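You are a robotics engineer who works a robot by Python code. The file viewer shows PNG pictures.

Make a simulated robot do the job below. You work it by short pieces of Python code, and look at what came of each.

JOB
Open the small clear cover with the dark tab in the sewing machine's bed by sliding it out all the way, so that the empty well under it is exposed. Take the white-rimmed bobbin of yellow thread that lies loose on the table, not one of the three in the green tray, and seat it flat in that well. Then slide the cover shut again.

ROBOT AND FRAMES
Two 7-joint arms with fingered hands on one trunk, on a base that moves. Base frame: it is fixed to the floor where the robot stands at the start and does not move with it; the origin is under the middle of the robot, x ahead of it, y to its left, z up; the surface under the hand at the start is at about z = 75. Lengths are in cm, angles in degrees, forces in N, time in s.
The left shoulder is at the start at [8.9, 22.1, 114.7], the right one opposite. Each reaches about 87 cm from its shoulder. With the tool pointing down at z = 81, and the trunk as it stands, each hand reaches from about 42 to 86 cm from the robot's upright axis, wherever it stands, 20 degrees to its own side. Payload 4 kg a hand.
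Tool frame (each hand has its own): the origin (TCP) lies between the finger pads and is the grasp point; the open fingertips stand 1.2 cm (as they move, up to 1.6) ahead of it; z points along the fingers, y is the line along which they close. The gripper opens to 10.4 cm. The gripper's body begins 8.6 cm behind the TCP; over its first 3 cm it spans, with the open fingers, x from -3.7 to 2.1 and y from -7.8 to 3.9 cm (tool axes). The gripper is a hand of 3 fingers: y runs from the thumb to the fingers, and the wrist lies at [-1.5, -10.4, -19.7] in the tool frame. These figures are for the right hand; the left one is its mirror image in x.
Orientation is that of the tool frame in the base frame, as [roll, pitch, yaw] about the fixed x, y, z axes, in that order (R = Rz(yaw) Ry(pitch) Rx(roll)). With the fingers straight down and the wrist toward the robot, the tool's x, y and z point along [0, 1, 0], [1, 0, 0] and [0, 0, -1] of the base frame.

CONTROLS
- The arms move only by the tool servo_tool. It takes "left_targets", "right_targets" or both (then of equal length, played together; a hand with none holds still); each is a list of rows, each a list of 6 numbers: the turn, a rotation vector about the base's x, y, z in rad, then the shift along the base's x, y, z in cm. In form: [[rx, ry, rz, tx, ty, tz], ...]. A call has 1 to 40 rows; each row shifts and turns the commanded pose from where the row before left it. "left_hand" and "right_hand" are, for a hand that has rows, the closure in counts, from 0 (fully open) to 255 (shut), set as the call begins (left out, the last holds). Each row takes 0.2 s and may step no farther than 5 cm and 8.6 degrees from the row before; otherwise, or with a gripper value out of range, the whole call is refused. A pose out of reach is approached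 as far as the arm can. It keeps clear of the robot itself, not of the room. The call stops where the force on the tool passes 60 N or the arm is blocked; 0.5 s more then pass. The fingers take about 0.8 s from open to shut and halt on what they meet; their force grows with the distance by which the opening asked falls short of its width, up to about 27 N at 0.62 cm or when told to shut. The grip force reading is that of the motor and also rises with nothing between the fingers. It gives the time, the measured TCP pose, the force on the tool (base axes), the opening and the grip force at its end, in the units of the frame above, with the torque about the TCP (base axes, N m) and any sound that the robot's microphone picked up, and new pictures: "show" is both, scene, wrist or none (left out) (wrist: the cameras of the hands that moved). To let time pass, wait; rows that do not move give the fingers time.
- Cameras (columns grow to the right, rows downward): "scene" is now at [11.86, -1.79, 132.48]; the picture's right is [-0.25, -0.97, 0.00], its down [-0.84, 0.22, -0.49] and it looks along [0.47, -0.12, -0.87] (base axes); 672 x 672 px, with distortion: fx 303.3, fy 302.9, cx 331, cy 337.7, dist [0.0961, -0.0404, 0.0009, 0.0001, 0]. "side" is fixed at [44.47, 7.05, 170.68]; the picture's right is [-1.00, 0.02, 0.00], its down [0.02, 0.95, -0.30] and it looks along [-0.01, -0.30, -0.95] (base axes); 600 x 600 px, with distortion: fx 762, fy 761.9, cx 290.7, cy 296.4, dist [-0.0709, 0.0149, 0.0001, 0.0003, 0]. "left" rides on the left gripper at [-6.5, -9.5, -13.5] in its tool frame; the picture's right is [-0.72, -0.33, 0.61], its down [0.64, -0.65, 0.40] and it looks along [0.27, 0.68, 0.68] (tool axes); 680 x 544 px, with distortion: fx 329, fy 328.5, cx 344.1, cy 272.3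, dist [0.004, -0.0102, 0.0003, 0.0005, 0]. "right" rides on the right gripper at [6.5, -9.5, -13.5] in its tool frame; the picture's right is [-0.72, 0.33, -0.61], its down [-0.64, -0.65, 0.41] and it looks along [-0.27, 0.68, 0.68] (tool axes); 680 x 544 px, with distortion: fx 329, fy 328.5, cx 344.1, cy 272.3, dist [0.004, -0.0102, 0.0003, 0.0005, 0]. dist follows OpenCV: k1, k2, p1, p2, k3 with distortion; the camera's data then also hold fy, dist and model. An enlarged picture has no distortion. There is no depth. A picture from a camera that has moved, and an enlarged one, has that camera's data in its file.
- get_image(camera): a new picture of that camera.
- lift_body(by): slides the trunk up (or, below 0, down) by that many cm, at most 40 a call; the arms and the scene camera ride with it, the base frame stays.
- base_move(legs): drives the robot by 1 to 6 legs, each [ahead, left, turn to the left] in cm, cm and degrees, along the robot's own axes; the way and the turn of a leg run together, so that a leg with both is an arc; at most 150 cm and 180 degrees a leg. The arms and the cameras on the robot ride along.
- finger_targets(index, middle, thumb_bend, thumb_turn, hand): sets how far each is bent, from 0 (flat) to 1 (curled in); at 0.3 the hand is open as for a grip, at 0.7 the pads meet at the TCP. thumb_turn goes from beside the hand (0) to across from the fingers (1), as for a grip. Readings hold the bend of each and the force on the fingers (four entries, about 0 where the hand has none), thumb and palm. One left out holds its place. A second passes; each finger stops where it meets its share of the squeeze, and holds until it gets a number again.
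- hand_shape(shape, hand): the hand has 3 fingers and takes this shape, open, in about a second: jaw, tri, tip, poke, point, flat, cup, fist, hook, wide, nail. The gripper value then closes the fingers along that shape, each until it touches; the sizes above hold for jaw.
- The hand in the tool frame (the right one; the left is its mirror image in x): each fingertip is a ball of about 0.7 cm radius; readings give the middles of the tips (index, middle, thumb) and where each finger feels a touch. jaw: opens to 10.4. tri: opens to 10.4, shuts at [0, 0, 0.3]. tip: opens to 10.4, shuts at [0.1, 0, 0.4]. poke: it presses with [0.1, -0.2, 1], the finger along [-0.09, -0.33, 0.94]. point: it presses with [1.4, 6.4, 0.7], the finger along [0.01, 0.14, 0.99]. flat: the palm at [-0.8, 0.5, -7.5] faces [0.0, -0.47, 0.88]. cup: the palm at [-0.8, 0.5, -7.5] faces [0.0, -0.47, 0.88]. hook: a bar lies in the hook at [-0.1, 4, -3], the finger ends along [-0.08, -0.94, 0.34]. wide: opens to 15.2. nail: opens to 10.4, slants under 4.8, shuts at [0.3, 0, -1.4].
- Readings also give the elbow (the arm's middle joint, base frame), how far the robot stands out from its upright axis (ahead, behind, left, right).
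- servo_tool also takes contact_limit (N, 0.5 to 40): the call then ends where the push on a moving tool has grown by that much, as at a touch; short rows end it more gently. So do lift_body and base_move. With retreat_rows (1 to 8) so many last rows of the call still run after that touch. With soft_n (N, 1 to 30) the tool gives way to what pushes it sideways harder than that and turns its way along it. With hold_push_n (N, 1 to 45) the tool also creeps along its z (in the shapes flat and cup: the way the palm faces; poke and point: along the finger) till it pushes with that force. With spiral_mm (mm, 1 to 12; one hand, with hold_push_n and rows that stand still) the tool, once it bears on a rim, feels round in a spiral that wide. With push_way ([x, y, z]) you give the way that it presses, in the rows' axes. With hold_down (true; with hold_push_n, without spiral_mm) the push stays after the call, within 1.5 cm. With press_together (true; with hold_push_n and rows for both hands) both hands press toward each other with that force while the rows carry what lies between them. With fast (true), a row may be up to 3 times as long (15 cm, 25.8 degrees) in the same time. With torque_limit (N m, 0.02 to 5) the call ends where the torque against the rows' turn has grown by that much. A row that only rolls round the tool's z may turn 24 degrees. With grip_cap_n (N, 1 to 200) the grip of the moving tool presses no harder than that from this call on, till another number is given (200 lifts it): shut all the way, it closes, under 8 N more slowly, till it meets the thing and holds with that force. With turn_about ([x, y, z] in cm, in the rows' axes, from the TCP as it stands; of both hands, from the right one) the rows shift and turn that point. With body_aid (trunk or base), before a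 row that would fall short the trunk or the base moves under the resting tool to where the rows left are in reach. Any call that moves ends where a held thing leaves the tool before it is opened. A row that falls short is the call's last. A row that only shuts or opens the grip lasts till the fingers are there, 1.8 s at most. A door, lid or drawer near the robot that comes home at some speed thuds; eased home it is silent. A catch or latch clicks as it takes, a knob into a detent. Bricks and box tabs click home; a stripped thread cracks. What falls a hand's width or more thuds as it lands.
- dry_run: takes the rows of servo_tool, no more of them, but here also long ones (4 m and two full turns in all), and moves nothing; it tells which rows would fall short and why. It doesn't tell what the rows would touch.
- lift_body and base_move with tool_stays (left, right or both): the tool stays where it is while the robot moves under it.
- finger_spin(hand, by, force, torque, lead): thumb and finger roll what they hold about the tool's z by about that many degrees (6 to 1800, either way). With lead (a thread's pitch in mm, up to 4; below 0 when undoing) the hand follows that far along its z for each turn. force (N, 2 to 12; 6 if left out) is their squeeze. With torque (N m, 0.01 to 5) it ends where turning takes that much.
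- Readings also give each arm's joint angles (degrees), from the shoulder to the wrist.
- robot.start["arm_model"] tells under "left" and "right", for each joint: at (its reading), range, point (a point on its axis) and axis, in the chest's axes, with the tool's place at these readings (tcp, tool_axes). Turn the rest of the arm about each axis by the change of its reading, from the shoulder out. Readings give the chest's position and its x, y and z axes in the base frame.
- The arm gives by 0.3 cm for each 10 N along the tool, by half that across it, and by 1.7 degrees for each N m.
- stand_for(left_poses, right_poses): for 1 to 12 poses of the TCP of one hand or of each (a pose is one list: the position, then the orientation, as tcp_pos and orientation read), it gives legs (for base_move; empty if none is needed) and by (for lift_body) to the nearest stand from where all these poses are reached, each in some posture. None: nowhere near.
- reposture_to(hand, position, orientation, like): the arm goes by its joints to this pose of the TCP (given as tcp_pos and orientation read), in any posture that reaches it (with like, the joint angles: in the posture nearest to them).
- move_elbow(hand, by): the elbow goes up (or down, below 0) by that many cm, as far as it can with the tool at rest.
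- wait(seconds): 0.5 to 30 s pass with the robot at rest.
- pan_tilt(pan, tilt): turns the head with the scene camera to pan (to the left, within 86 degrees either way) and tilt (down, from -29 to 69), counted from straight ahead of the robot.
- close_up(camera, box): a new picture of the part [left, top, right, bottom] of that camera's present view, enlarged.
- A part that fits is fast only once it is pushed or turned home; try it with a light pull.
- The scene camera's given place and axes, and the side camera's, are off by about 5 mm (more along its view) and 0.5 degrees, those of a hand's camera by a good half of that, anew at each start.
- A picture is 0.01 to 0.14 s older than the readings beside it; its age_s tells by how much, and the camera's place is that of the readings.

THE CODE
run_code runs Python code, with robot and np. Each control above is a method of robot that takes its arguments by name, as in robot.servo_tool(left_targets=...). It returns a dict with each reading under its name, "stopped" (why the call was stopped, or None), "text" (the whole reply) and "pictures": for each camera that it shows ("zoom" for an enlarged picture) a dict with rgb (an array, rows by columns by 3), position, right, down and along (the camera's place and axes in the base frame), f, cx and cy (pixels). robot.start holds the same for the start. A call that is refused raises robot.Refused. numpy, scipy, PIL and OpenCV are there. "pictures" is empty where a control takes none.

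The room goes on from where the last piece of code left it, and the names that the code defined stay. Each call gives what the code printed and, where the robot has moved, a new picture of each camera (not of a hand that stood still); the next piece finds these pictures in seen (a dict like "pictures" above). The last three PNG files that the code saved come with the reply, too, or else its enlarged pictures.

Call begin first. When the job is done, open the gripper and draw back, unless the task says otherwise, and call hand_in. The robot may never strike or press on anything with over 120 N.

Request:
begin()

```text
The code runs in /workdir/runs/start0.
clock: 0.0
left_tcp_pos: [58.69, 18.57, 105.15]
left_orientation: [-180.0, 0.0, 90.0]
left_ft_force: [0.2, 0.2, -0.1]
left_moment: [0.03, 0.01, 0.0]
left_gripper_width: 10.36
left_grasp_force: 0.1
left_shape: jaw
left_bend: [0.3, 0.3, 0.3, 0.97]
left_finger forces: [0.0, 0.0, 0.1, 0.0, 0.0, 0.0]
left_fingertips: [[-0.63, 5.84, 0.35], [1.1, 5.91, 0.39], [0.05, -5.89, 0.17]]
left_joint angles: [66.2, 64.0, -41.2, 112.7, 63.1, -89.9, 56.3]
left_elbow: [31.3, 45.18, 114.28]
right_tcp_pos: [44.82, -30.89, 105.52]
right_orientation: [-179.9, 0.0, 90.0]
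right_ft_force: [-0.4, 1.5, 0.2]
right_moment: [0.02, -0.01, -0.02]
right_gripper_width: 10.37
right_grasp_force: 0.0
right_shape: jaw
right_bend: [0.3, 0.3, 0.3, 0.97]
right_finger forces: [0.0, 0.0, 0.0, 0.0, 0.0, 0.0]
right_fingertips: [[0.6, 5.85, 0.3], [-1.15, 5.99, 0.38], [-0.02, -5.91, 0.16]]
right_joint angles: [18.0, 84.6, 9.8, 133.9, -102.5, 88.0, -132.4]
right_elbow: [14.38, -53.66, 112.61]
trunk travel left (down, up): [-55.0, 39.0]
robot x, y, heading: [-0.01, 0.15, 0.1]
stands out: [66.3, 32.9, 52.7, 61.3]
chest position: [0.15, -0.02, 113.4]
chest axes: [[1.0, 0.0, -0.0022], [0.0, 1.0, 0.0005], [0.0022, -0.0005, 1.0]]
head pan, tilt: [-14.6, 60.5]
at 0 s; pictures: scene, right, left, side
```

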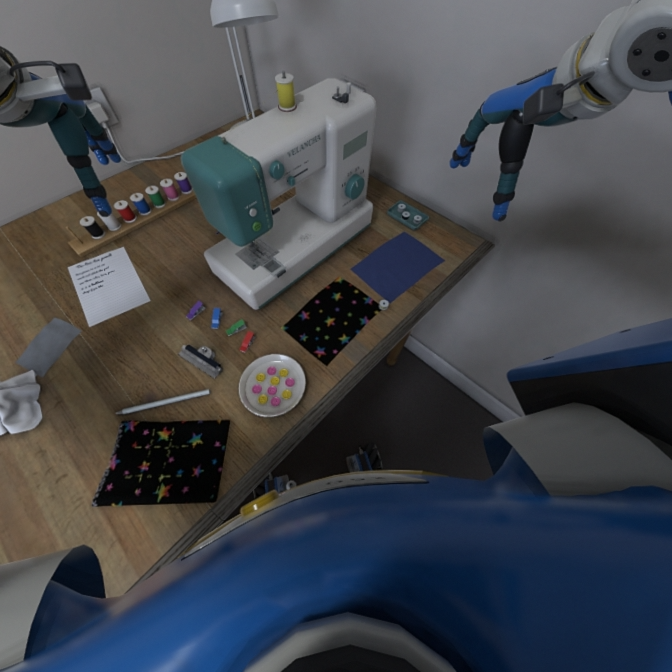

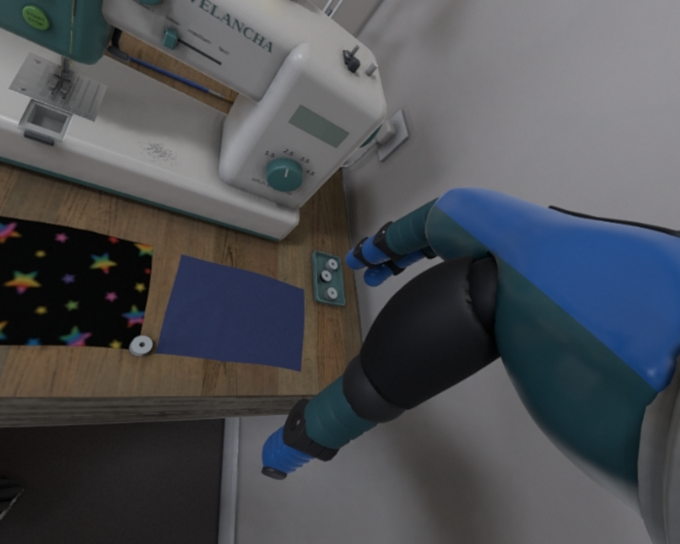

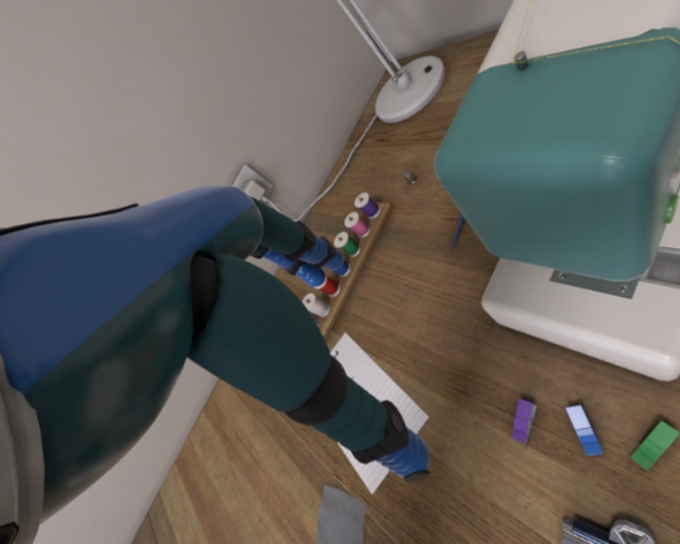

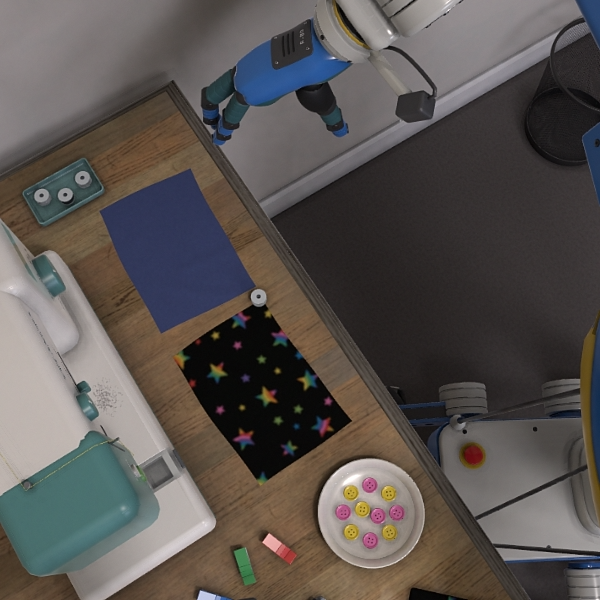

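```python
from PIL import Image
import cv2
def save(p,name): Image.fromarray(np.asarray(p['rgb']).astype('uint8')).save(name)
print(robot.start.keys())
for k,v in robot.start['pictures'].items():
    print(k,{a:(np.round(b,4) if a!='rgb' and not isinstance(b,str) else None) for a,b in v.items()})
z1=robot.close_up(camera='side',box=[110,410,230,530]); save(z1['pictures']['zoom'],'a.png')
z2=robot.close_up(camera='right',box=[0,40,140,180]); save(z2['pictures']['zoom'],'b.png')
z3=robot.close_up(camera='scene',box=[215,215,315,315]); save(z3['pictures']['zoom'],'c.png')
print({a:b for a,b in z1['pictures']['zoom'].items() if a!='rgb'})
print(z1['text'])
print(robot.start['arm_model'])
```

```text
dict_keys(['stopped', 'text', 'clock', 'left_tcp_pos', 'left_orientation', 'left_ft_force', 'left_moment', 'left_gripper_width', 'left_grasp_force', 'left_shape', 'left_bend', 'left_finger forces', 'left_fingertips', 'left_joint angles', 'left_elbow', 'right_tcp_pos', 'right_orientation', 'right_ft_force', 'right_moment', 'right_gripper_width', 'right_grasp_force', 'right_shape', 'right_bend', 'right_finger forces', 'right_fingertips', 'right_joint angles', 'right_elbow', 'trunk travel left (down, up)', 'robot x, y, heading', 'stands out', 'chest position', 'chest axes', 'head pan, tilt', 'pictures', 'arm_model'])
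scene {'position': array([ 11.86,  -1.79, 132.48]), 'right': array([-0.2527, -0.9675,  0.    ]), 'down': array([-0.8431,  0.2202, -0.4906]), 'along': array([ 0.4747, -0.124 , -0.8714]), 'f': np.float64(303.3), 'cx': np.float64(331.0), 'cy': np.float64(337.7), 'fy': np.float64(302.9), 'dist': array([ 0.0961, -0.0404,  0.0009,  0.0001,  0.    ]), 'model': None, 'age_s': np.float64(0.042), 'rgb': None}
right {'position': array([ 35.21, -24.38, 118.89]), 'right': array([ 0.3277, -0.7202,  0.6115]), 'down': array([-0.6548, -0.6397, -0.4025]), 'along': array([ 0.681 , -0.2685, -0.6813]), 'f': np.float64(329.0), 'cx': np.float64(344.1), 'cy': np.float64(272.3), 'fy': np.float64(328.5), 'dist': array([ 0.004 , -0.0102,  0.0003,  0.0005,  0.    ]), 'model': None, 'age_s': np.float64(0.053), 'rgb': None}
left {'position': array([ 49.27,  12.22, 118.71]), 'right': array([-0.3266, -0.7189, -0.6137]), 'down': array([-0.653 ,  0.641 , -0.4033]), 'along': array([ 0.6833,  0.269 , -0.6788]), 'f': np.float64(329.0), 'cx': np.float64(344.1), 'cy': np.float64(272.3), 'fy': np.float64(328.5), 'dist': array([ 0.004 , -0.0102,  0.0003,  0.0005,  0.    ]), 'model': None, 'age_s': np.float64(0.051), 'rgb': None}
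side {'position': array([ 44.47,   7.05, 170.68]), 'right': array([-0.9997,  0.0244,  0.    ]), 'down': array([ 0.0233,  0.9529, -0.3025]), 'along': array([-0.0074, -0.3024, -0.9532]), 'f': np.float64(762.0), 'cx': np.float64(290.7), 'cy': np.float64(296.4), 'fy': np.float64(761.9), 'dist': array([-0.0709,  0.0149,  0.0001,  0.0003,  0.    ]), 'model': None, 'age_s': np.float64(0.047), 'rgb': None}
{'position': array([ 44.47,   7.05, 170.68]), 'right': array([-0.9997,  0.0244,  0.    ]), 'down': array([ 0.0233,  0.9529, -0.3025]), 'along': array([-0.0074, -0.3024, -0.9532]), 'f': 3737.7, 'cx': 896.9, 'cy': -558.5, 'age_s': 0.047}
4.91 times; it has an f, cx and cy of its own
{'left': {'at': [66.24, 63.97, -41.16, 112.66, 63.14, -89.9, 56.33], 'range': [[-66.0, 170.0], [-23.0, 147.0], [-147.0, 147.0], [2.0, 144.0], [-164.0, 164.0], [-115.0, 115.0], [-172.0, 172.0]], 'point': [[6.75, 15.56, 0.09], [8.64, 22.2, 1.27], [14.66, 29.66, 0.82], [30.92, 45.36, 0.79], [38.05, 38.32, 4.48], [47.68, 20.22, 11.75], [51.01, 20.21, 7.37]], 'axis': [[0.0007, -0.9555, -0.295], [0.4009, -0.27, 0.8754], [-0.6268, -0.7777, 0.0472], [0.2391, -0.2497, -0.9383], [-0.4428, 0.832, -0.3342], [-0.6629, -0.5548, -0.5028], [-0.6045, 0.0004, 0.7966]], 'slides': [False, False, False, False, False, False, False], 'tcp': [58.2, 18.7, -7.94], 'tool_axes': [[-0.0001, 1.0, -0.0006], [1.0, 0.0001, 0.0034], [0.0034, -0.0006, -1.0]]}, 'right': {'at': [17.96, 84.6, 9.78, 133.92, -102.53, 88.03, -132.38], 'range': [[-66.0, 170.0], [-23.0, 147.0], [-147.0, 147.0], [2.0, 144.0], [-164.0, 164.0], [-115.0, 115.0], [-172.0, 172.0]], 'point': [[6.75, -15.44, 0.11], [7.39, -22.41, 0.21], [8.53, -31.91, -0.51], [13.85, -53.87, -0.84], [21.66, -48.3, 3.83], [33.79, -32.23, 12.08], [37.11, -32.24, 7.7]], 'axis': [[-0.0007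, -0.9552, 0.296], [-0.9506, -0.0913, -0.2967], [0.1186, -0.9901, -0.0754], [-0.4441, -0.1208, 0.8878], [0.5574, 0.7385, 0.3794], [-0.5884, 0.6738, -0.447], [0.6045, -0.0005, -0.7966]], 'slides': [False, False, False, False, False, False, False], 'tcp': [44.3, -30.74, -7.61], 'tool_axes': [[0.0001, 1.0, -0.0006], [1.0, -0.0001, 0.0034], [0.0034, -0.0006, -1.0]]}}
at 0 s; pictures: a.png, b.png, c.png
```

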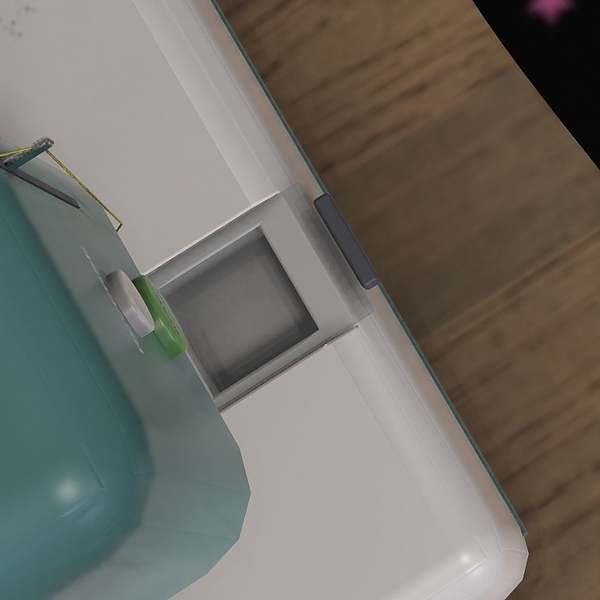

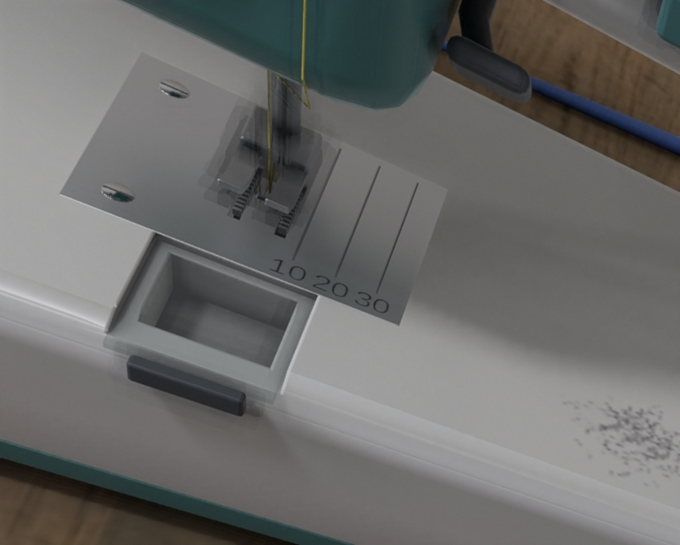

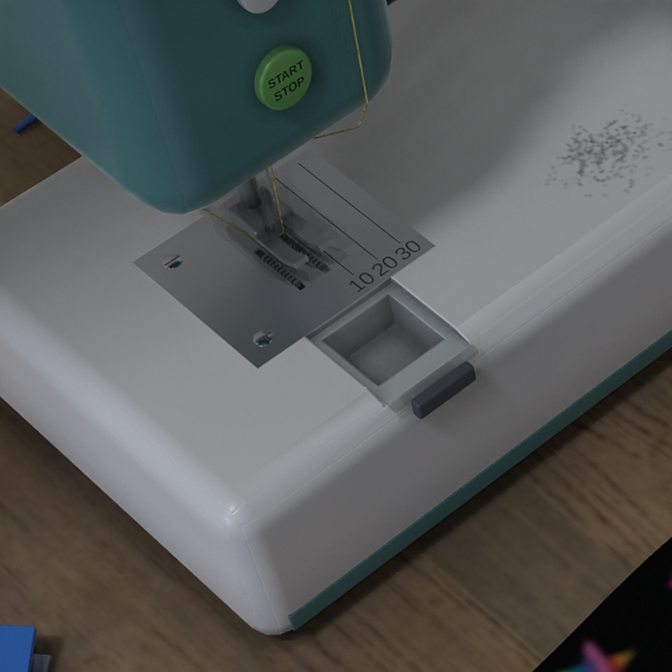

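```python
from scipy.spatial.transform import Rotation as Rot
np.set_printoptions(precision=2,suppress=True,linewidth=150)
def ray(p,uv):
    u,v=uv; f=p['f']; fy=p.get('fy',f)
    if 'dist' in p and p['dist'] is not None:
        K=np.array([[f,0,p['cx']],[0,fy,p['cy']],[0,0,1.]])
        x,y=cv2.undistortPoints(np.array([[[u,v]]],float),K,np.array(p['dist'],float))[0,0]
    else: x,y=(u-p['cx'])/f,(v-p['cy'])/fy
    d=x*np.array(p['right'])+y*np.array(p['down'])+np.array(p['along'])
    return np.array(p['position'],float),d/np.linalg.norm(d)
def proj(p,X):
    d=np.array(X,float)-np.array(p['position'])
    x,y,z=d@np.array(p['right']),d@np.array(p['down']),d@np.array(p['along'])
    x/=z;y/=z
    if 'dist' in p and p['dist'] is not None:
        k1,k2,p1,p2,k3=p['dist']; r2=x*x+y*y; s=1+k1*r2+k2*r2*r2+k3*r2**3
        x,y=x*s+2*p1*x*y+p2*(r2+2*x*x), y*s+p1*(r2+2*y*y)+2*p2*x*y
    return np.array([p['f']*x+p['cx'],p.get('fy',p['f'])*y+p['cy']])
def tri(*obs):
    A=np.zeros((3,3));b=np.zeros(3);rs=[]
    for p,uv in obs:
        o,d=ray(p,uv);M=np.eye(3)-np.outer(d,d);A+=M;b+=M@o;rs.append((o,M))
    X=np.linalg.solve(A,b)
    return X,np.array([np.linalg.norm(M@(X-o)) for o,M in rs])
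def onz(p,uv,z):
    o,d=ray(p,uv); return o+d*(z-o[2])/d[2]
A,B,C=[z['pictures']['zoom'] for z in (z1,z2,z3)]
print('FL',tri((A,(318,328)),(B,(138,320)),(C,(378,386))))
print('FR',tri((A,(260,226)),(B,(271,368)),(C,(445,338))))
print('BL',tri((A,(219,393)),(B,(170,252)),(C,(322,341))))
print('BR',tri((B,(298,303)),(C,(388,295))))
print('tabL',tri((A,(371,287)),(B,(130,362)),(C,(416,403))))
print('tabR',tri((A,(321,197)),(B,(243,398)),(C,(471,366))))
S0=robot.start['pictures']
print('bob',tri((S0['side'],(259,296)),(S0['right'],(141,345)),(S0['scene'],(384,303))))
z4=robot.close_up(camera='side',box=[209,246,309,346]); save(z4['pictures']['zoom'],'a.png')
z5=robot.close_up(camera='right',box=[85,300,200,392]); save(z5['pictures']['zoom'],'b.png')
z6=robot.close_up(camera='scene',box=[170,120,400,350]); save(z6['pictures']['zoom'],'c.png')
```

```text
FL (array([57.49, -0.19, 82.63]), array([0.37, 0.2 , 0.47]))
FR (array([58.91, -2.56, 82.62]), array([0.4 , 0.18, 0.49]))
BL (array([59.75,  1.22, 82.7 ]), array([0.35, 0.16, 0.45]))
BR (array([60.5 , -1.59, 83.42]), array([0.01, 0.01]))
tabL (array([56.3 , -1.17, 82.76]), array([0.46, 0.2 , 0.54]))
tabR (array([57.47, -3.15, 82.77]), array([0.38, 0.18, 0.49]))
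bob (array([ 47.66, -23.13,  76.88]), array([0.31, 0.24, 0.3 ]))
at 0 s; pictures: a.png, b.png, c.png
```

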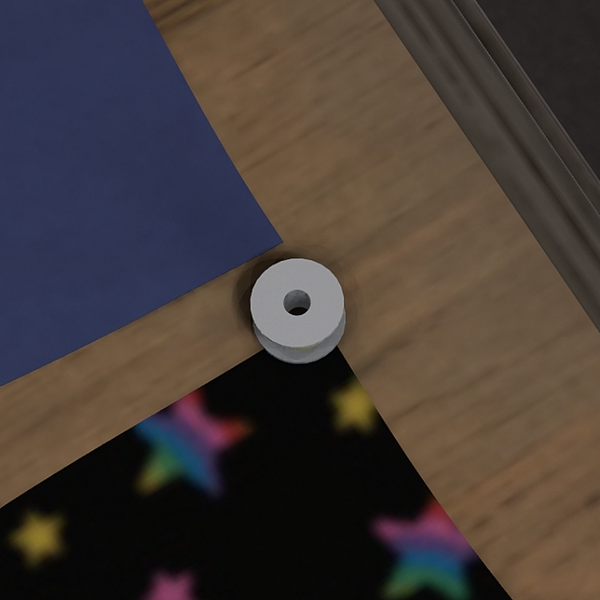

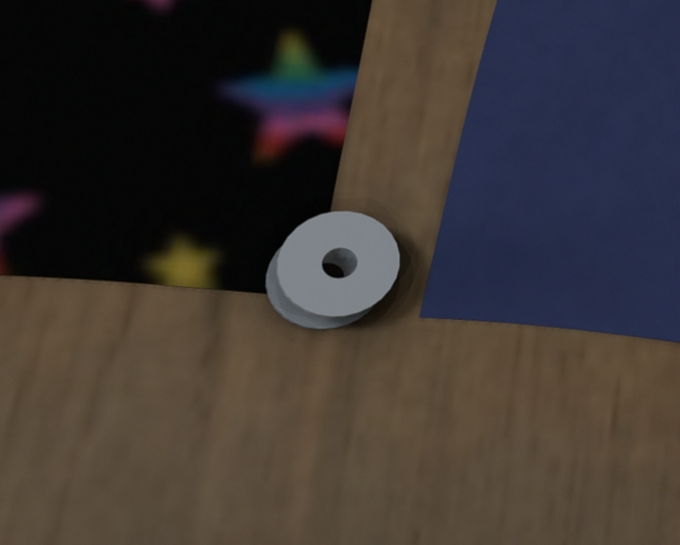

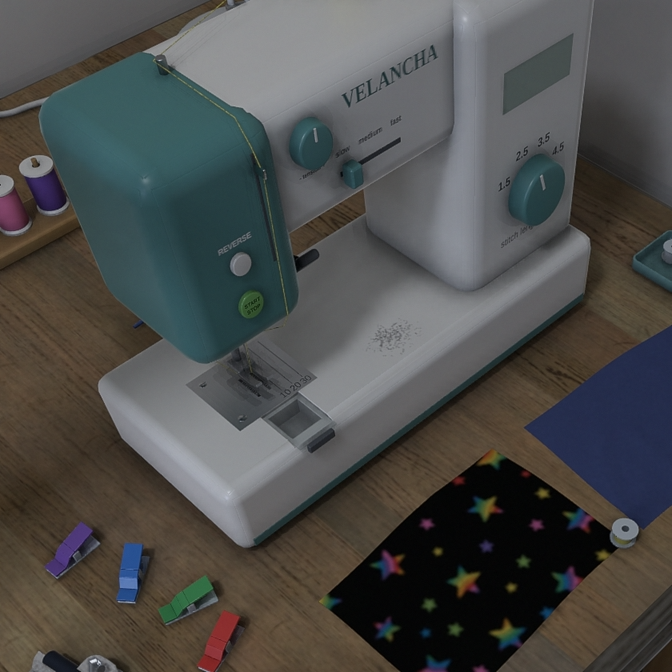

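```python
Z6=z6['pictures']['zoom']
z7=robot.close_up(camera='right',box=[0,0,250,200]); save(z7['pictures']['zoom'],'a.png')
z8=robot.close_up(camera='left',box=[430,100,680,400]); save(z8['pictures']['zoom'],'b.png')
z9=robot.close_up(camera='side',box=[0,360,240,600]); save(z9['pictures']['zoom'],'c.png')
print('start btn',tri((A,(168,317)),(C,(286,80)),(S0['right'],(36,18))))
for uv in [(172,80),(262,210),(400,410),(520,590),(10,172)]:
    print(uv,onz(S0['side'],uv,75.5))
print('table corner',tri((S0['side'],(172,81)),(S0['scene'],(494,244))))
print('blue corner',tri((S0['side'],(101,210)),(S0['scene'],(402,233)),(S0['right'],(304,290))))
print('blue corner',tri((S0['side'],(161,332)),(S0['scene'],(351,268)),(S0['right'],(182,255))))
```

```text
start btn (array([58.97,  0.29, 93.49]), array([0.43, 0.52, 0.12]))
(172, 80) [ 60.16 -56.53  75.5 ]
(262, 210) [ 47.33 -35.57  75.5 ]
(400, 410) [30.39 -7.86 75.5 ]
(520, 590) [17.47 14.01 75.5 ]
(10, 172) [ 82.55 -42.36  75.5 ]
table corner (array([ 60.39, -57.99,  73.58]), array([0.31, 0.31]))
blue corner (array([ 69.6 , -36.53,  74.7 ]), array([0.04, 0.08, 0.08]))
blue corner (array([ 60.43, -19.07,  75.64]), array([0.42, 0.52, 0.28]))
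at 0 s; pictures: a.png, b.png, c.png
```

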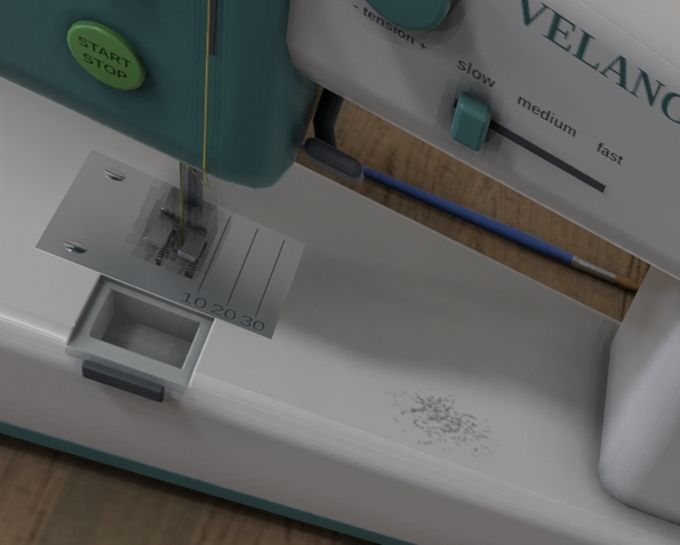

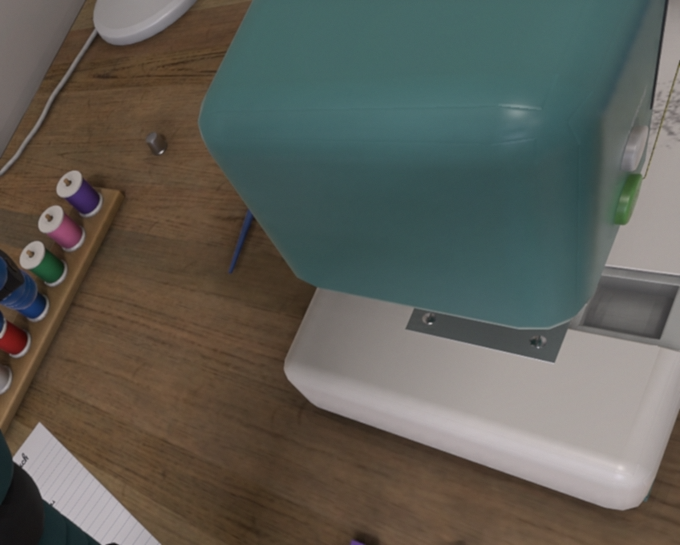

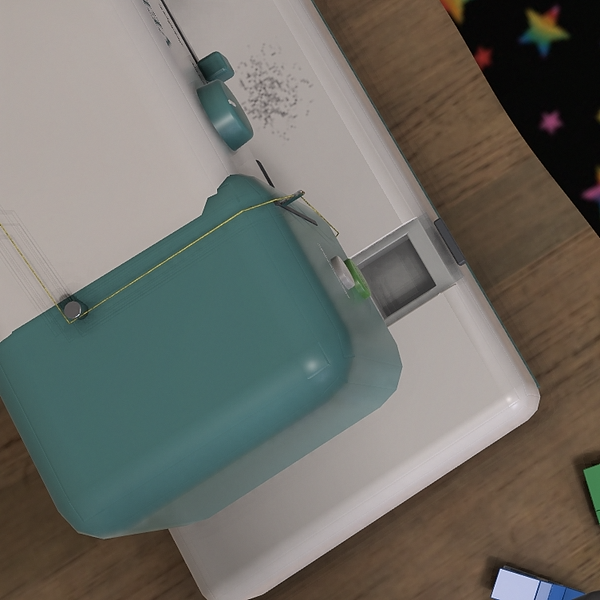

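```python
ang=np.radians(31.3)
U=np.array([np.cos(ang),np.sin(ang),0]);Wv=np.array([-np.sin(ang),np.cos(ang),0]);Z=np.array([0,0,1.])
W0=np.array([59.3,-0.65,82.7])
def M(u,w,h): return W0+u*U+w*Wv+h*Z
def toM(X): d=np.array(X)-W0; return np.array([d@U,d@Wv,d@Z])
def RL(th,yaw=0):
    t=np.radians(th); y=-Wv; z=np.sin(t)*U-np.cos(t)*Z; x=np.cross(y,z)
    return Rot.from_euler('z',yaw,degrees=True).as_matrix()@np.column_stack([x,y,z])
def eul(R): return Rot.from_matrix(R).as_euler('xyz',degrees=True)
last=dict(robot.start)
def upd(r):
    for k,v in r.items():
        if k not in('pictures',): last[k]=v
    return r
def pose(h): return np.array(last[h+'_tcp_pos'],float),Rot.from_euler('xyz',last[h+'_orientation'],degrees=True).as_matrix()
def rows_between(p0,R0,p1,R1,step=3.5,astep=7,n=None):
    rv=Rot.from_matrix(R1@R0.T).as_rotvec(); d=np.array(p1)-p0
    if n is None: n=int(max(1,np.ceil(np.linalg.norm(d)/step),np.ceil(np.degrees(np.linalg.norm(rv))/astep)))
    return [list(map(float,np.r_[rv/n,d/n]))]*n
def brief(r,h):
    p,R=pose(h)
    print(h,'stop:',r.get('stopped'),'pos',p,'M',toM(p),'ori',np.array(last[h+'_orientation']),'F',np.array(last[h+'_ft_force']),'w',last[h+'_gripper_width'],'g',last[h+'_grasp_force'],'ff',last[h+'_finger forces'])
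def move(h,p1=None,R1=None,step=3.5,astep=7,n=None,quiet=False,**kw):
    p0,R0=pose(h)
    if p1 is None:p1=p0
    if R1 is None:R1=R0
    r=upd(robot.servo_tool(**{h+'_targets':rows_between(p0,R0,p1,R1,step,astep,n)},**kw))
    if not quiet: brief(r,h)
    return r
def dry(h,wps):
    p0,R0=pose(h);rows=[]
    for p1,R1 in wps:
        rows+=rows_between(p0,R0,p1,R1,n=1);p0,R0=np.array(p1),R1
    r=robot.dry_run(**{h+'_targets':rows}); print(r['text'])
p,R=pose('left')
dry('left',[([44,14,106],R),([44,4,100],RL(35)),(M(-3,0,6),RL(35)),(M(-3,0,0.5),RL(35)),(M(-7,0,0.5),RL(35)),(M(-10,0,6),RL(35)),([47.7,-23.1,85],RL(35,-20)),([47.7,-23.1,76],RL(35,-20)),([47.7,-23.1,88],RL(35,-20)),(M(-6,0,5),RL(35)),(M(0,0,1),RL(35))])
```

```text
every row is in reach
left fingertips at the last pose, as now bent (base frame): [[61.9, -5.7, 83.2], [63.2, -5.0, 84.1], [56.2, 4.5, 83.7]]
at 0 s; pictures: scene, side
```

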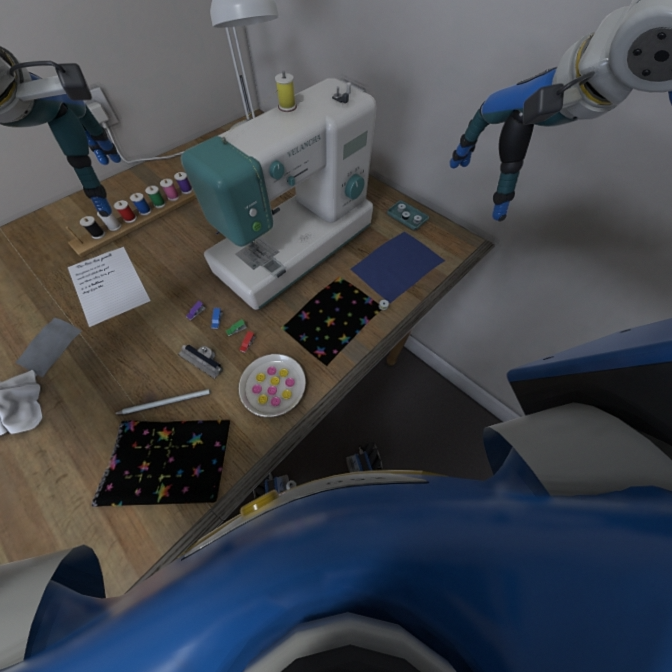

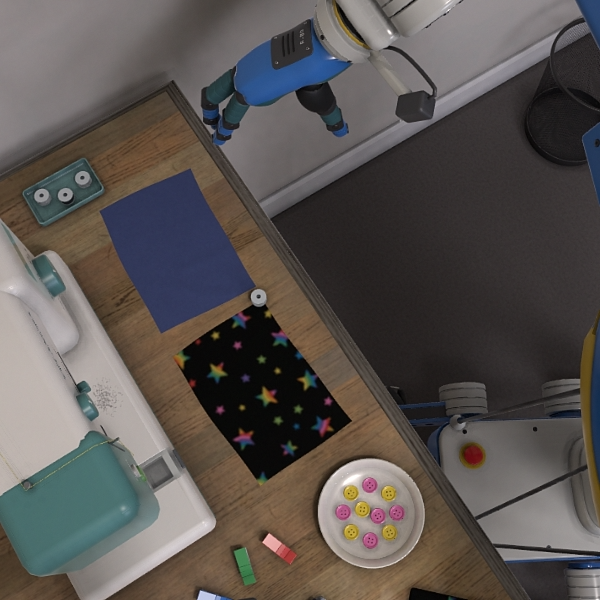

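```python
move('left',[47,17,106])
move('left',[46,8,102],RL(35))
r=move('left',M(-12,2,10),RL(35))
r=upd(robot.hand_shape(shape='tip',hand='left'))
print(r['text'])
r=upd(robot.servo_tool(left_targets=[[0]*6]*3,left_hand=200))
print(r['text'])
```

```text
left stop: None pos [ 46.9   16.87 106.  ] M [-1.49 21.41 23.3 ] ori [-180.    -0.1   90. ] F [ 0.2 -0.1 -0.4] w 10.36 g 0.0 ff [0.0, 0.0, 0.1, 0.0, 0.0, 0.0]
left stop: None pos [ 46.2    8.1  102.13] M [-6.65 14.28 19.43] ori [-179.9  -35.1   31.2] F [0.2 0.2 0.4] w 10.36 g 0.0 ff [0.0, 0.0, 0.0, 0.1, 0.1, 0.0]
left stop: None pos [48.01 -5.4  92.25] M [-12.11   1.81   9.55] ori [-179.8  -35.1   31.3] F [0.  0.5 0.5] w 10.36 g 0.0 ff [0.0, 0.1, 0.0, 0.1, 0.1, 0.0]
clock: 7.0
left_tcp_pos: [48.07, -5.27, 92.27]
left_orientation: [180.0, -35.0, 31.4]
left_ft_force: [-0.5, 0.3, 1.1]
left_moment: [0.01, 0.02, 0.0]
left_gripper_width: 9.85
left_grasp_force: 0.1
left_shape: tip
left_bend: [0.31, 0.92, 0.3, 0.97]
left_finger forces: [0.1, 0.1, 0.1, 0.0, 0.1, 0.0]
left_fingertips: [[-0.01, 5.84, 0.31], [0.86, -0.3, -4.48], [0.05, -5.89, 0.17]]
left_joint angles: [70.5, 32.0, -70.3, 125.7, 28.7, -88.9, 32.1]
left_elbow: [38.94, 30.09, 106.8]
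right_tcp_pos: [44.73, -30.94, 105.45]
right_orientation: [-179.9, -0.1, 90.0]
right_ft_force: [0.4, -0.4, -0.9]
right_moment: [-0.01, 0.01, -0.02]
right_gripper_width: 10.37
right_grasp_force: 0.0
right_shape: jaw
right_bend: [0.3, 0.3, 0.3, 0.97]
right_finger forces: [0.0, 0.0, 0.0, 0.1, 0.0, 0.1]
right_fingertips: [[0.6, 5.85, 0.3], [-1.15, 5.99, 0.38], [-0.02, -5.91, 0.16]]
right_joint angles: [18.7, 84.9, 9.7, 133.7, -101.9, 88.3, -132.3]
right_elbow: [14.2, -53.9, 112.41]
trunk travel left (down, up): [-55.0, 39.0]
robot x, y, heading: [-0.01, 0.15, 0.1]
stands out: [52.4, 32.9, 36.1, 61.4]
chest position: [0.2, -0.18, 113.11]
chest axes: [[1.0, 0.0, -0.0022], [0.0, 1.0, 0.0014], [0.0022, -0.0014, 1.0]]
head pan, tilt: [-14.6, 60.5]
clock: 9.2
left_tcp_pos: [48.07, -5.26, 92.27]
left_orientation: [180.0, -35.0, 31.4]
left_ft_force: [-0.8, -0.4, -0.2]
left_mean force: [0.02, -0.02, -0.09]
left_moment: [-0.01, 0.01, 0.0]
left_gripper_width: 2.06
left_grasp_force: 0.1
left_shape: tip
left_bend: [0.62, 0.93, 0.62, 1.0]
left_finger forces: [0.0, 0.0, 0.1, 0.0, 0.1, 0.1]
left_fingertips: [[0.06, 1.73, 0.35], [0.79, -0.43, -4.76], [-0.01, -1.92, 0.3]]
left_joint angles: [70.5, 32.0, -70.3, 125.7, 28.7, -88.9, 32.1]
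left_elbow: [39.11, 29.91, 106.97]
right_tcp_pos: [44.73, -30.95, 105.46]
right_orientation: [-179.9, -0.1, 90.0]
right_ft_force: [-0.4, -0.3, 0.5]
right_mean force: [0.02, 0.08, -0.19]
right_moment: [0.02, 0.01, 0.02]
right_gripper_width: 10.37
right_grasp_force: 0.0
right_shape: jaw
right_bend: [0.3, 0.3, 0.3, 0.97]
right_finger forces: [0.0, 0.1, 0.0, 0.0, 0.0, 0.0]
right_fingertips: [[0.6, 5.85, 0.3], [-1.15, 5.99, 0.38], [-0.02, -5.91, 0.16]]
right_joint angles: [18.7, 84.9, 9.7, 133.7, -101.9, 88.3, -132.3]
right_elbow: [14.2, -53.9, 112.41]
left joints allow a turn about the tool's z of: [220.0, -40.0]
trunk travel left (down, up): [-55.0, 39.0]
robot x, y, heading: [-0.01, 0.15, 0.1]
stands out: [52.4, 32.9, 36.1, 61.4]
chest position: [0.2, -0.18, 113.11]
chest axes: [[1.0, 0.0, -0.0022], [0.0, 1.0, 0.0015], [0.0022, -0.0015, 1.0]]
head pan, tilt: [-14.6, 60.5]
at 9 s; pictures: scene, left, side
```

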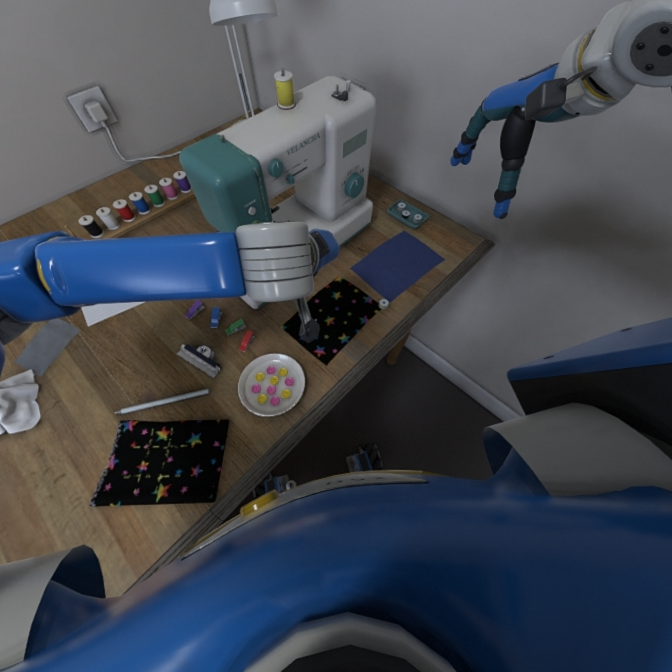

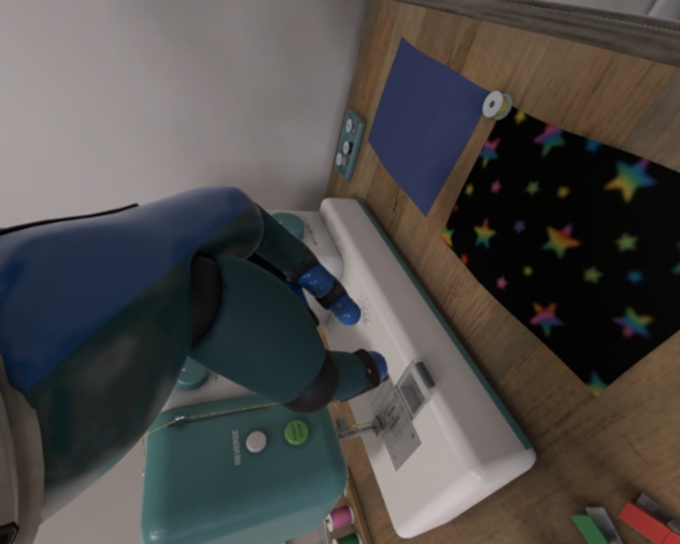

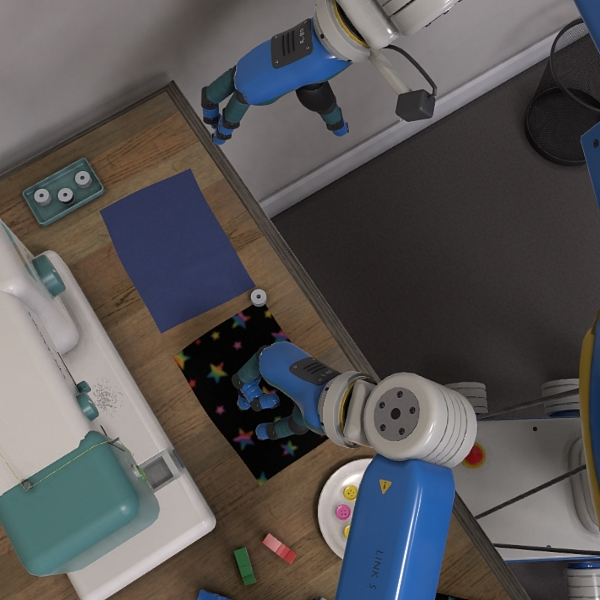

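```python
def cu(cam,box,name=None):
    r=robot.close_up(camera=cam,box=[int(b) for b in box]); p=r['pictures']['zoom']
    if name: save(p,name)
    return p
L1=cu('left',[300,290,490,480],'a.png')
L1b=cu('left',[440,60,555,152],'b.png')
Sd1=cu('side',[210,340,330,460],'c.png')
Lfull1=seen['left']
print({a:b for a,b in Lfull1.items() if a!='rgb'})
```

```text
{'position': array([31.93, -3.83, 99.7 ]), 'right': array([-0.37,  0.15, -0.92]), 'down': array([0.31, 0.95, 0.04]), 'along': array([ 0.88, -0.27, -0.4 ]), 'f': 329.0, 'cx': 344.1, 'cy': 272.3, 'fy': 328.5, 'dist': array([ 0.  , -0.01,  0.  ,  0.  ,  0.  ]), 'model': 'radial', 'age_s': 0.045}
at 9 s; pictures: a.png, b.png, c.png
```

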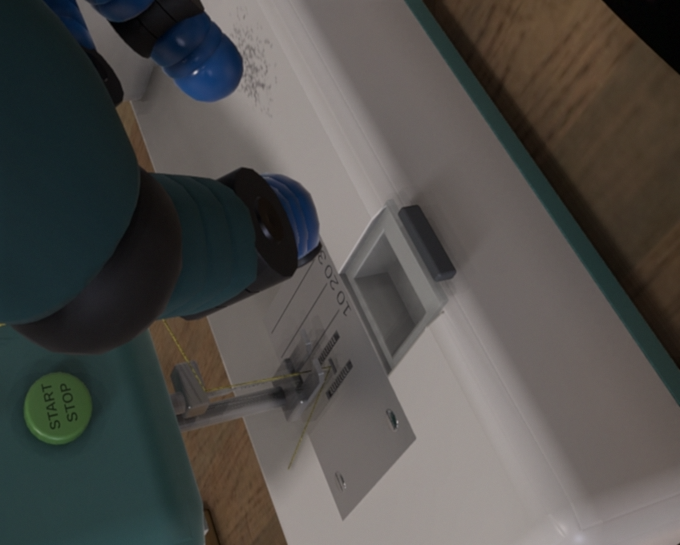

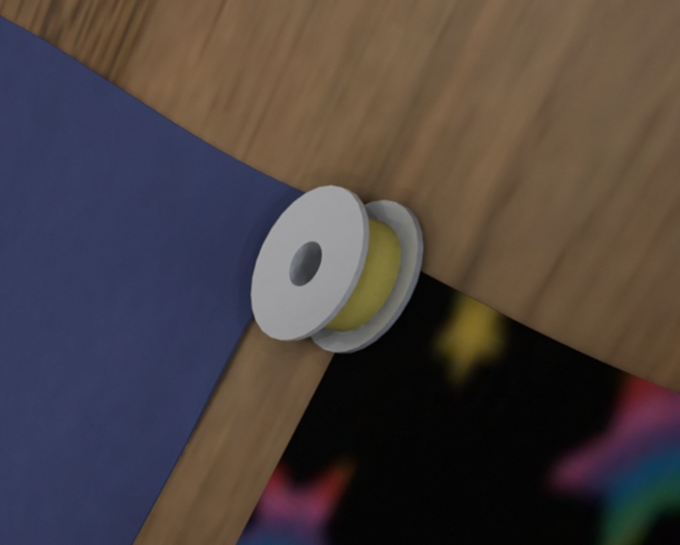

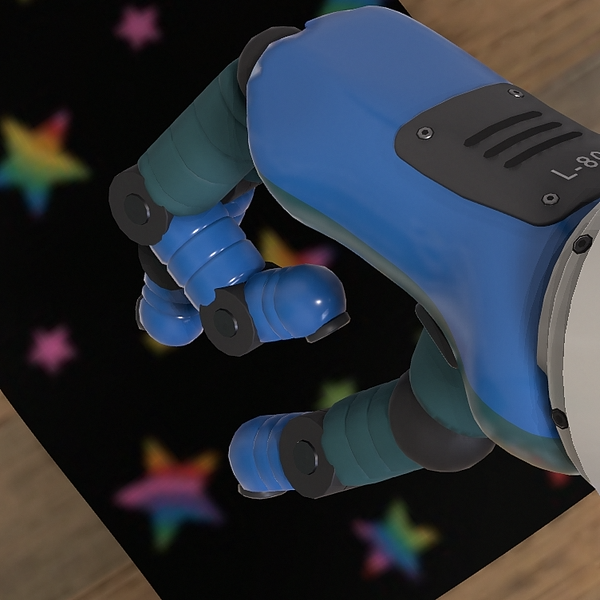

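```python
def RR(yaw,tilt=0):
    R0=np.array([[0,1,0],[1,0,0],[0,0,-1.]]).T
    return Rot.from_euler('z',yaw,degrees=True).as_matrix()@Rot.from_euler('y',-tilt,degrees=True).as_matrix()@R0
pR0,RR0=pose('right')
print(toM(pR0), M(-17,-19,4))
dry('right',[(M(-20,-20,15),RR(55)),(M(-17,-19,4),RR(62))])
print('tab L top-front',tri((L1,(447,277)),(B,(130,362)),(A,(371,287))))
print('FL',tri((L1,(427,317)),(B,(138,320)),(A,(318,328))))
print('FR',tri((L1,(384,233)),(B,(271,368)),(A,(260,226))))
print('BL',tri((L1,(391,358)),(B,(170,252)),(A,(219,393))))
print('btn',tri((L1,(58,407)),(A,(168,317)),(S0['right'],(36,18))))
Z4,Z5=z4['pictures']['zoom'],z5['pictures']['zoom']
print('bob top',tri((L1b,(306,263)),(Z4,(297,302)),(Z5,(339,263))))
```

```text
[-28.19 -18.32  22.76] [ 54.65 -25.72  86.7 ]
right hand would fall short: row 1, 2 (row 1: joint 7 at its end (1 is at the shoulder); short by 4.6 cm and 22.0 degrees; another posture of the arm reaches the last pose; with body_aid the robot looks for a place from which the rows are in reach)
right fingertips at the last pose, as now bent (base frame): [[56.7, -20.2, 86.6], [58.3, -20.9, 86.5], [51.8, -30.8, 86.7]]
tab L top-front (array([56.45, -0.8 , 82.15]), array([0.11, 0.08, 0.04]))
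FL (array([57.62,  0.18, 82.26]), array([0.04, 0.05, 0.07]))
FR (array([59.05, -2.25, 82.24]), array([0.04, 0.04, 0.04]))
BL (array([59.86,  1.53, 82.4 ]), array([0.02, 0.03, 0.02]))
btn (array([59.08,  0.6 , 93.34]), array([0.09, 0.11, 0.03]))
bob top (array([ 47.78, -23.18,  76.03]), array([0.19, 0.17, 0.06]))
at 9 s; pictures: scene, side
```

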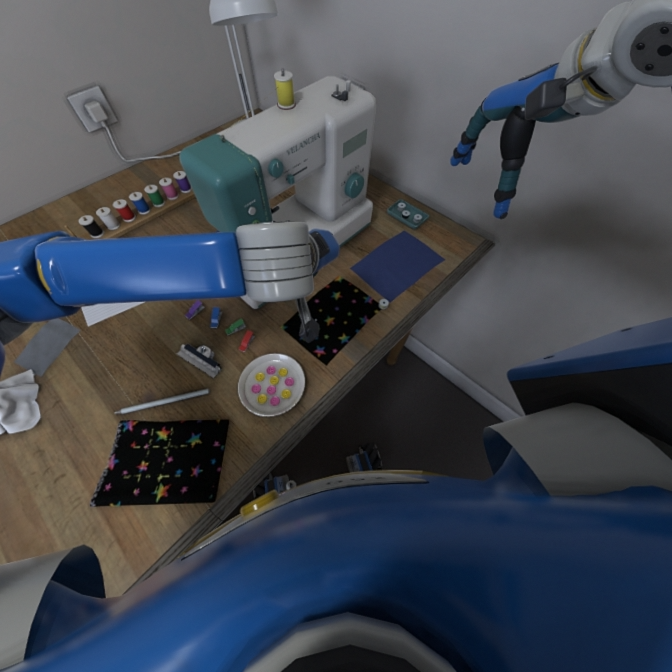

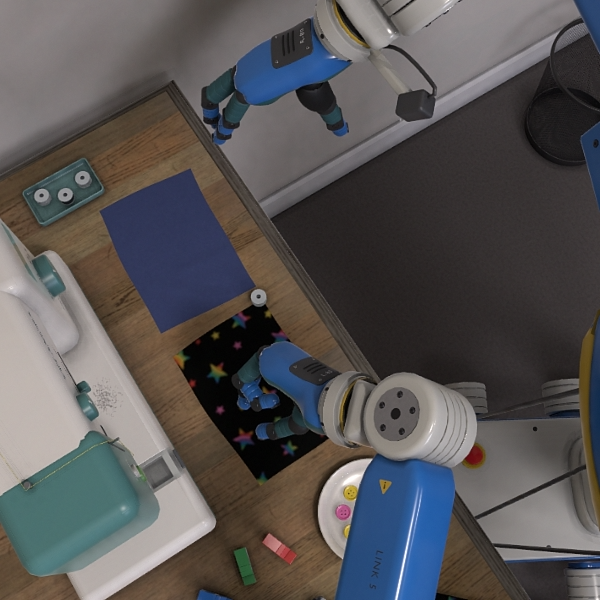

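```python
ang=np.radians(30.9)
U=np.array([np.cos(ang),np.sin(ang),0]);Wv=np.array([-np.sin(ang),np.cos(ang),0])
W0=np.array([59.45,-0.36,82.3])
camR_t=np.array([6.5,-9.5,-13.5]); camR_R=np.array([[-0.72,0.33,-0.61],[-0.64,-0.65,0.41],[-0.27,0.68,0.68]]).T
def viewpix(p,R,X):
    c=p+R@camR_t; d=(R@camR_R).T@(X-c); return 344+329*d[0]/d[2],272+329*d[1]/d[2]
def dryq(h,wps):
    p0,R0=pose(h);rows=[]
    for p1,R1 in wps:
        rows+=rows_between(p0,R0,p1,R1,n=1);p0,R0=np.array(p1),R1
    return robot.dry_run(**{h+'_targets':rows})['text'].split('\n')[0]
for cam in [M(-30,-14,12),M(-28,-20,14)]:
  for yaw in (25,35,45):
    for tilt in (20,40):
        R=RR(yaw,tilt); p=cam-R@camR_t
        print(toM(cam),yaw,tilt,'tcp',toM(p),'pix',np.round(viewpix(p,R,W0)),dryq('right',[(p,R)])[:130])
```

```text
[-30. -14.  12.] 25 20 tcp [-17.2  -21.86   2.56] pix [113.  49.] every row is in reach
[-30. -14.  12.] 25 40 tcp [-14.8  -22.11   7.76] pix [  5. 150.] every row is in reach
[-30. -14.  12.] 35 20 tcp [-16.03 -19.51   2.56] pix [188. 102.] every row is in reach
[-30. -14.  12.] 35 40 tcp [-13.62 -19.34   7.76] pix [ 93. 200.] every row is in reach
[-30. -14.  12.] 45 20 tcp [-15.28 -17.     2.56] pix [245. 147.] every row is in reach
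[-30. -14.  12.] 45 40 tcp [-12.94 -16.42   7.76] pix [158. 241.] every row is in reach
[-28. -20.  14.] 25 20 tcp [-15.2  -27.86   4.56] pix [-5.  0.] every row is in reach
[-28. -20.  14.] 25 40 tcp [-12.8  -28.11   9.76] pix [-148.   99.] every row is in reach
[-28. -20.  14.] 35 20 tcp [-14.03 -25.51   4.56] pix [101.  63.] right hand would fall short: row 1 (row 1: joint 7 at its end (1 is at the shoulder); short by 3.2 cm and 5.0 degrees; another pos
[-28. -20.  14.] 35 40 tcp [-11.62 -25.34   9.76] pix [-13. 163.] every row is in reach
[-28. -20.  14.] 45 20 tcp [-13.28 -23.     4.56] pix [176. 113.] right hand would fall short: row 1 (row 1: joint 1, 2 at its end (1 is at the shoulder); short by 2.1 cm and 4.0 degrees; another 
[-28. -20.  14.] 45 40 tcp [-10.94 -22.42   9.76] pix [ 78. 211.] right hand would fall short: row 1 (row 1: joint 7 at its end (1 is at the shoulder); short by 6.1 cm and 17.0 degrees; another po
at 9 s; pictures: scene, side
```

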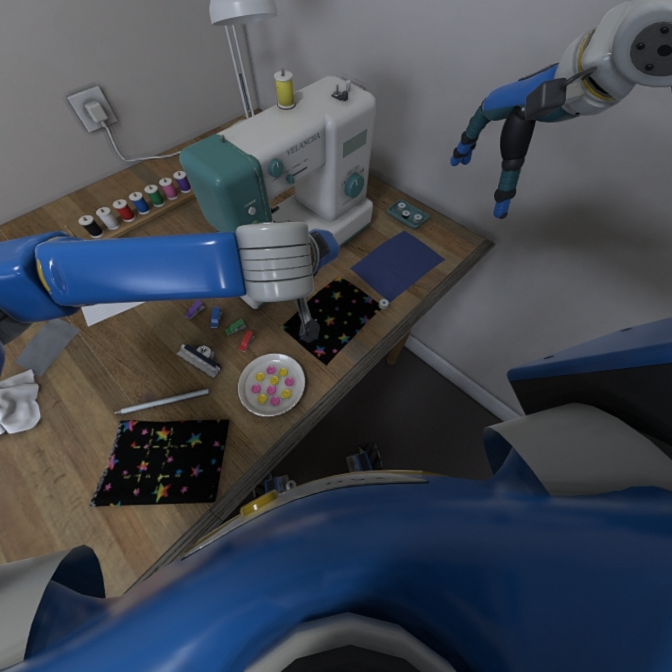

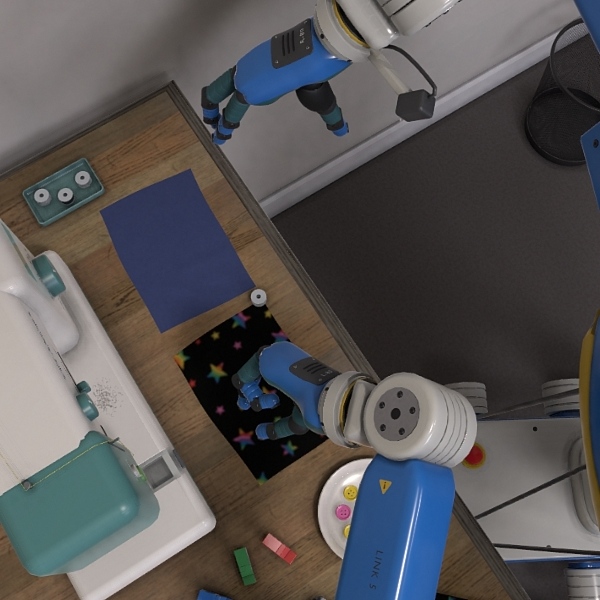

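```python
Robs=RR(35,20); Pobs=M(-17,-19,4)
print(dryq('right',[(M(-22,-19,14),RR(25,15)),(Pobs,Robs)]))
move('right',M(-22,-19,14),RR(25,15),right_hand=220)
move('right',Pobs,Robs)
print(last['right_joint angles'],last['right_elbow'])
def cuat(cam,X,half,name=None):
    p=robot.get_image(camera=cam)['pictures'][cam]; u,v=proj(p,X); H,Wd=p['rgb'].shape[:2]
    hw=half*Wd/H
    u=min(max(u,hw),Wd-hw); v=min(max(v,half),H-half)
    return cu(cam,[u-hw,v-half,u+hw,v+half],name)
R2=cuat('right',M(-1,0,0),45,'a.png')
R2b=cuat('right',pose('left')[0]+np.array([-1,0,2]),75,'b.png')
```

```text
every row is in reach
right stop: None pos [ 50.37 -27.88  96.24] M [-21.92 -18.95  13.94] ori [164.8   0.2 115.1] F [0.7 0.5 0.6] w 1.31 g 0.0 ff [0.0, 0.0, 0.0, 0.1, 0.0, 0.0]
right stop: None pos [ 54.54 -25.28  86.42] M [-17.01 -18.86   4.12] ori [160.2   0.2 124.8] F [-0.6 -0.4 -0.1] w 1.45 g 0.2 ff [0.0, 0.0, 0.0, 0.0, 0.0, 0.0]
[18.0, 78.7, -32.8, 117.1, -113.5, 24.6, -171.5] [15.22, -53.14, 107.34]
at 13 s; pictures: scene, right, side, a.png, b.png
```

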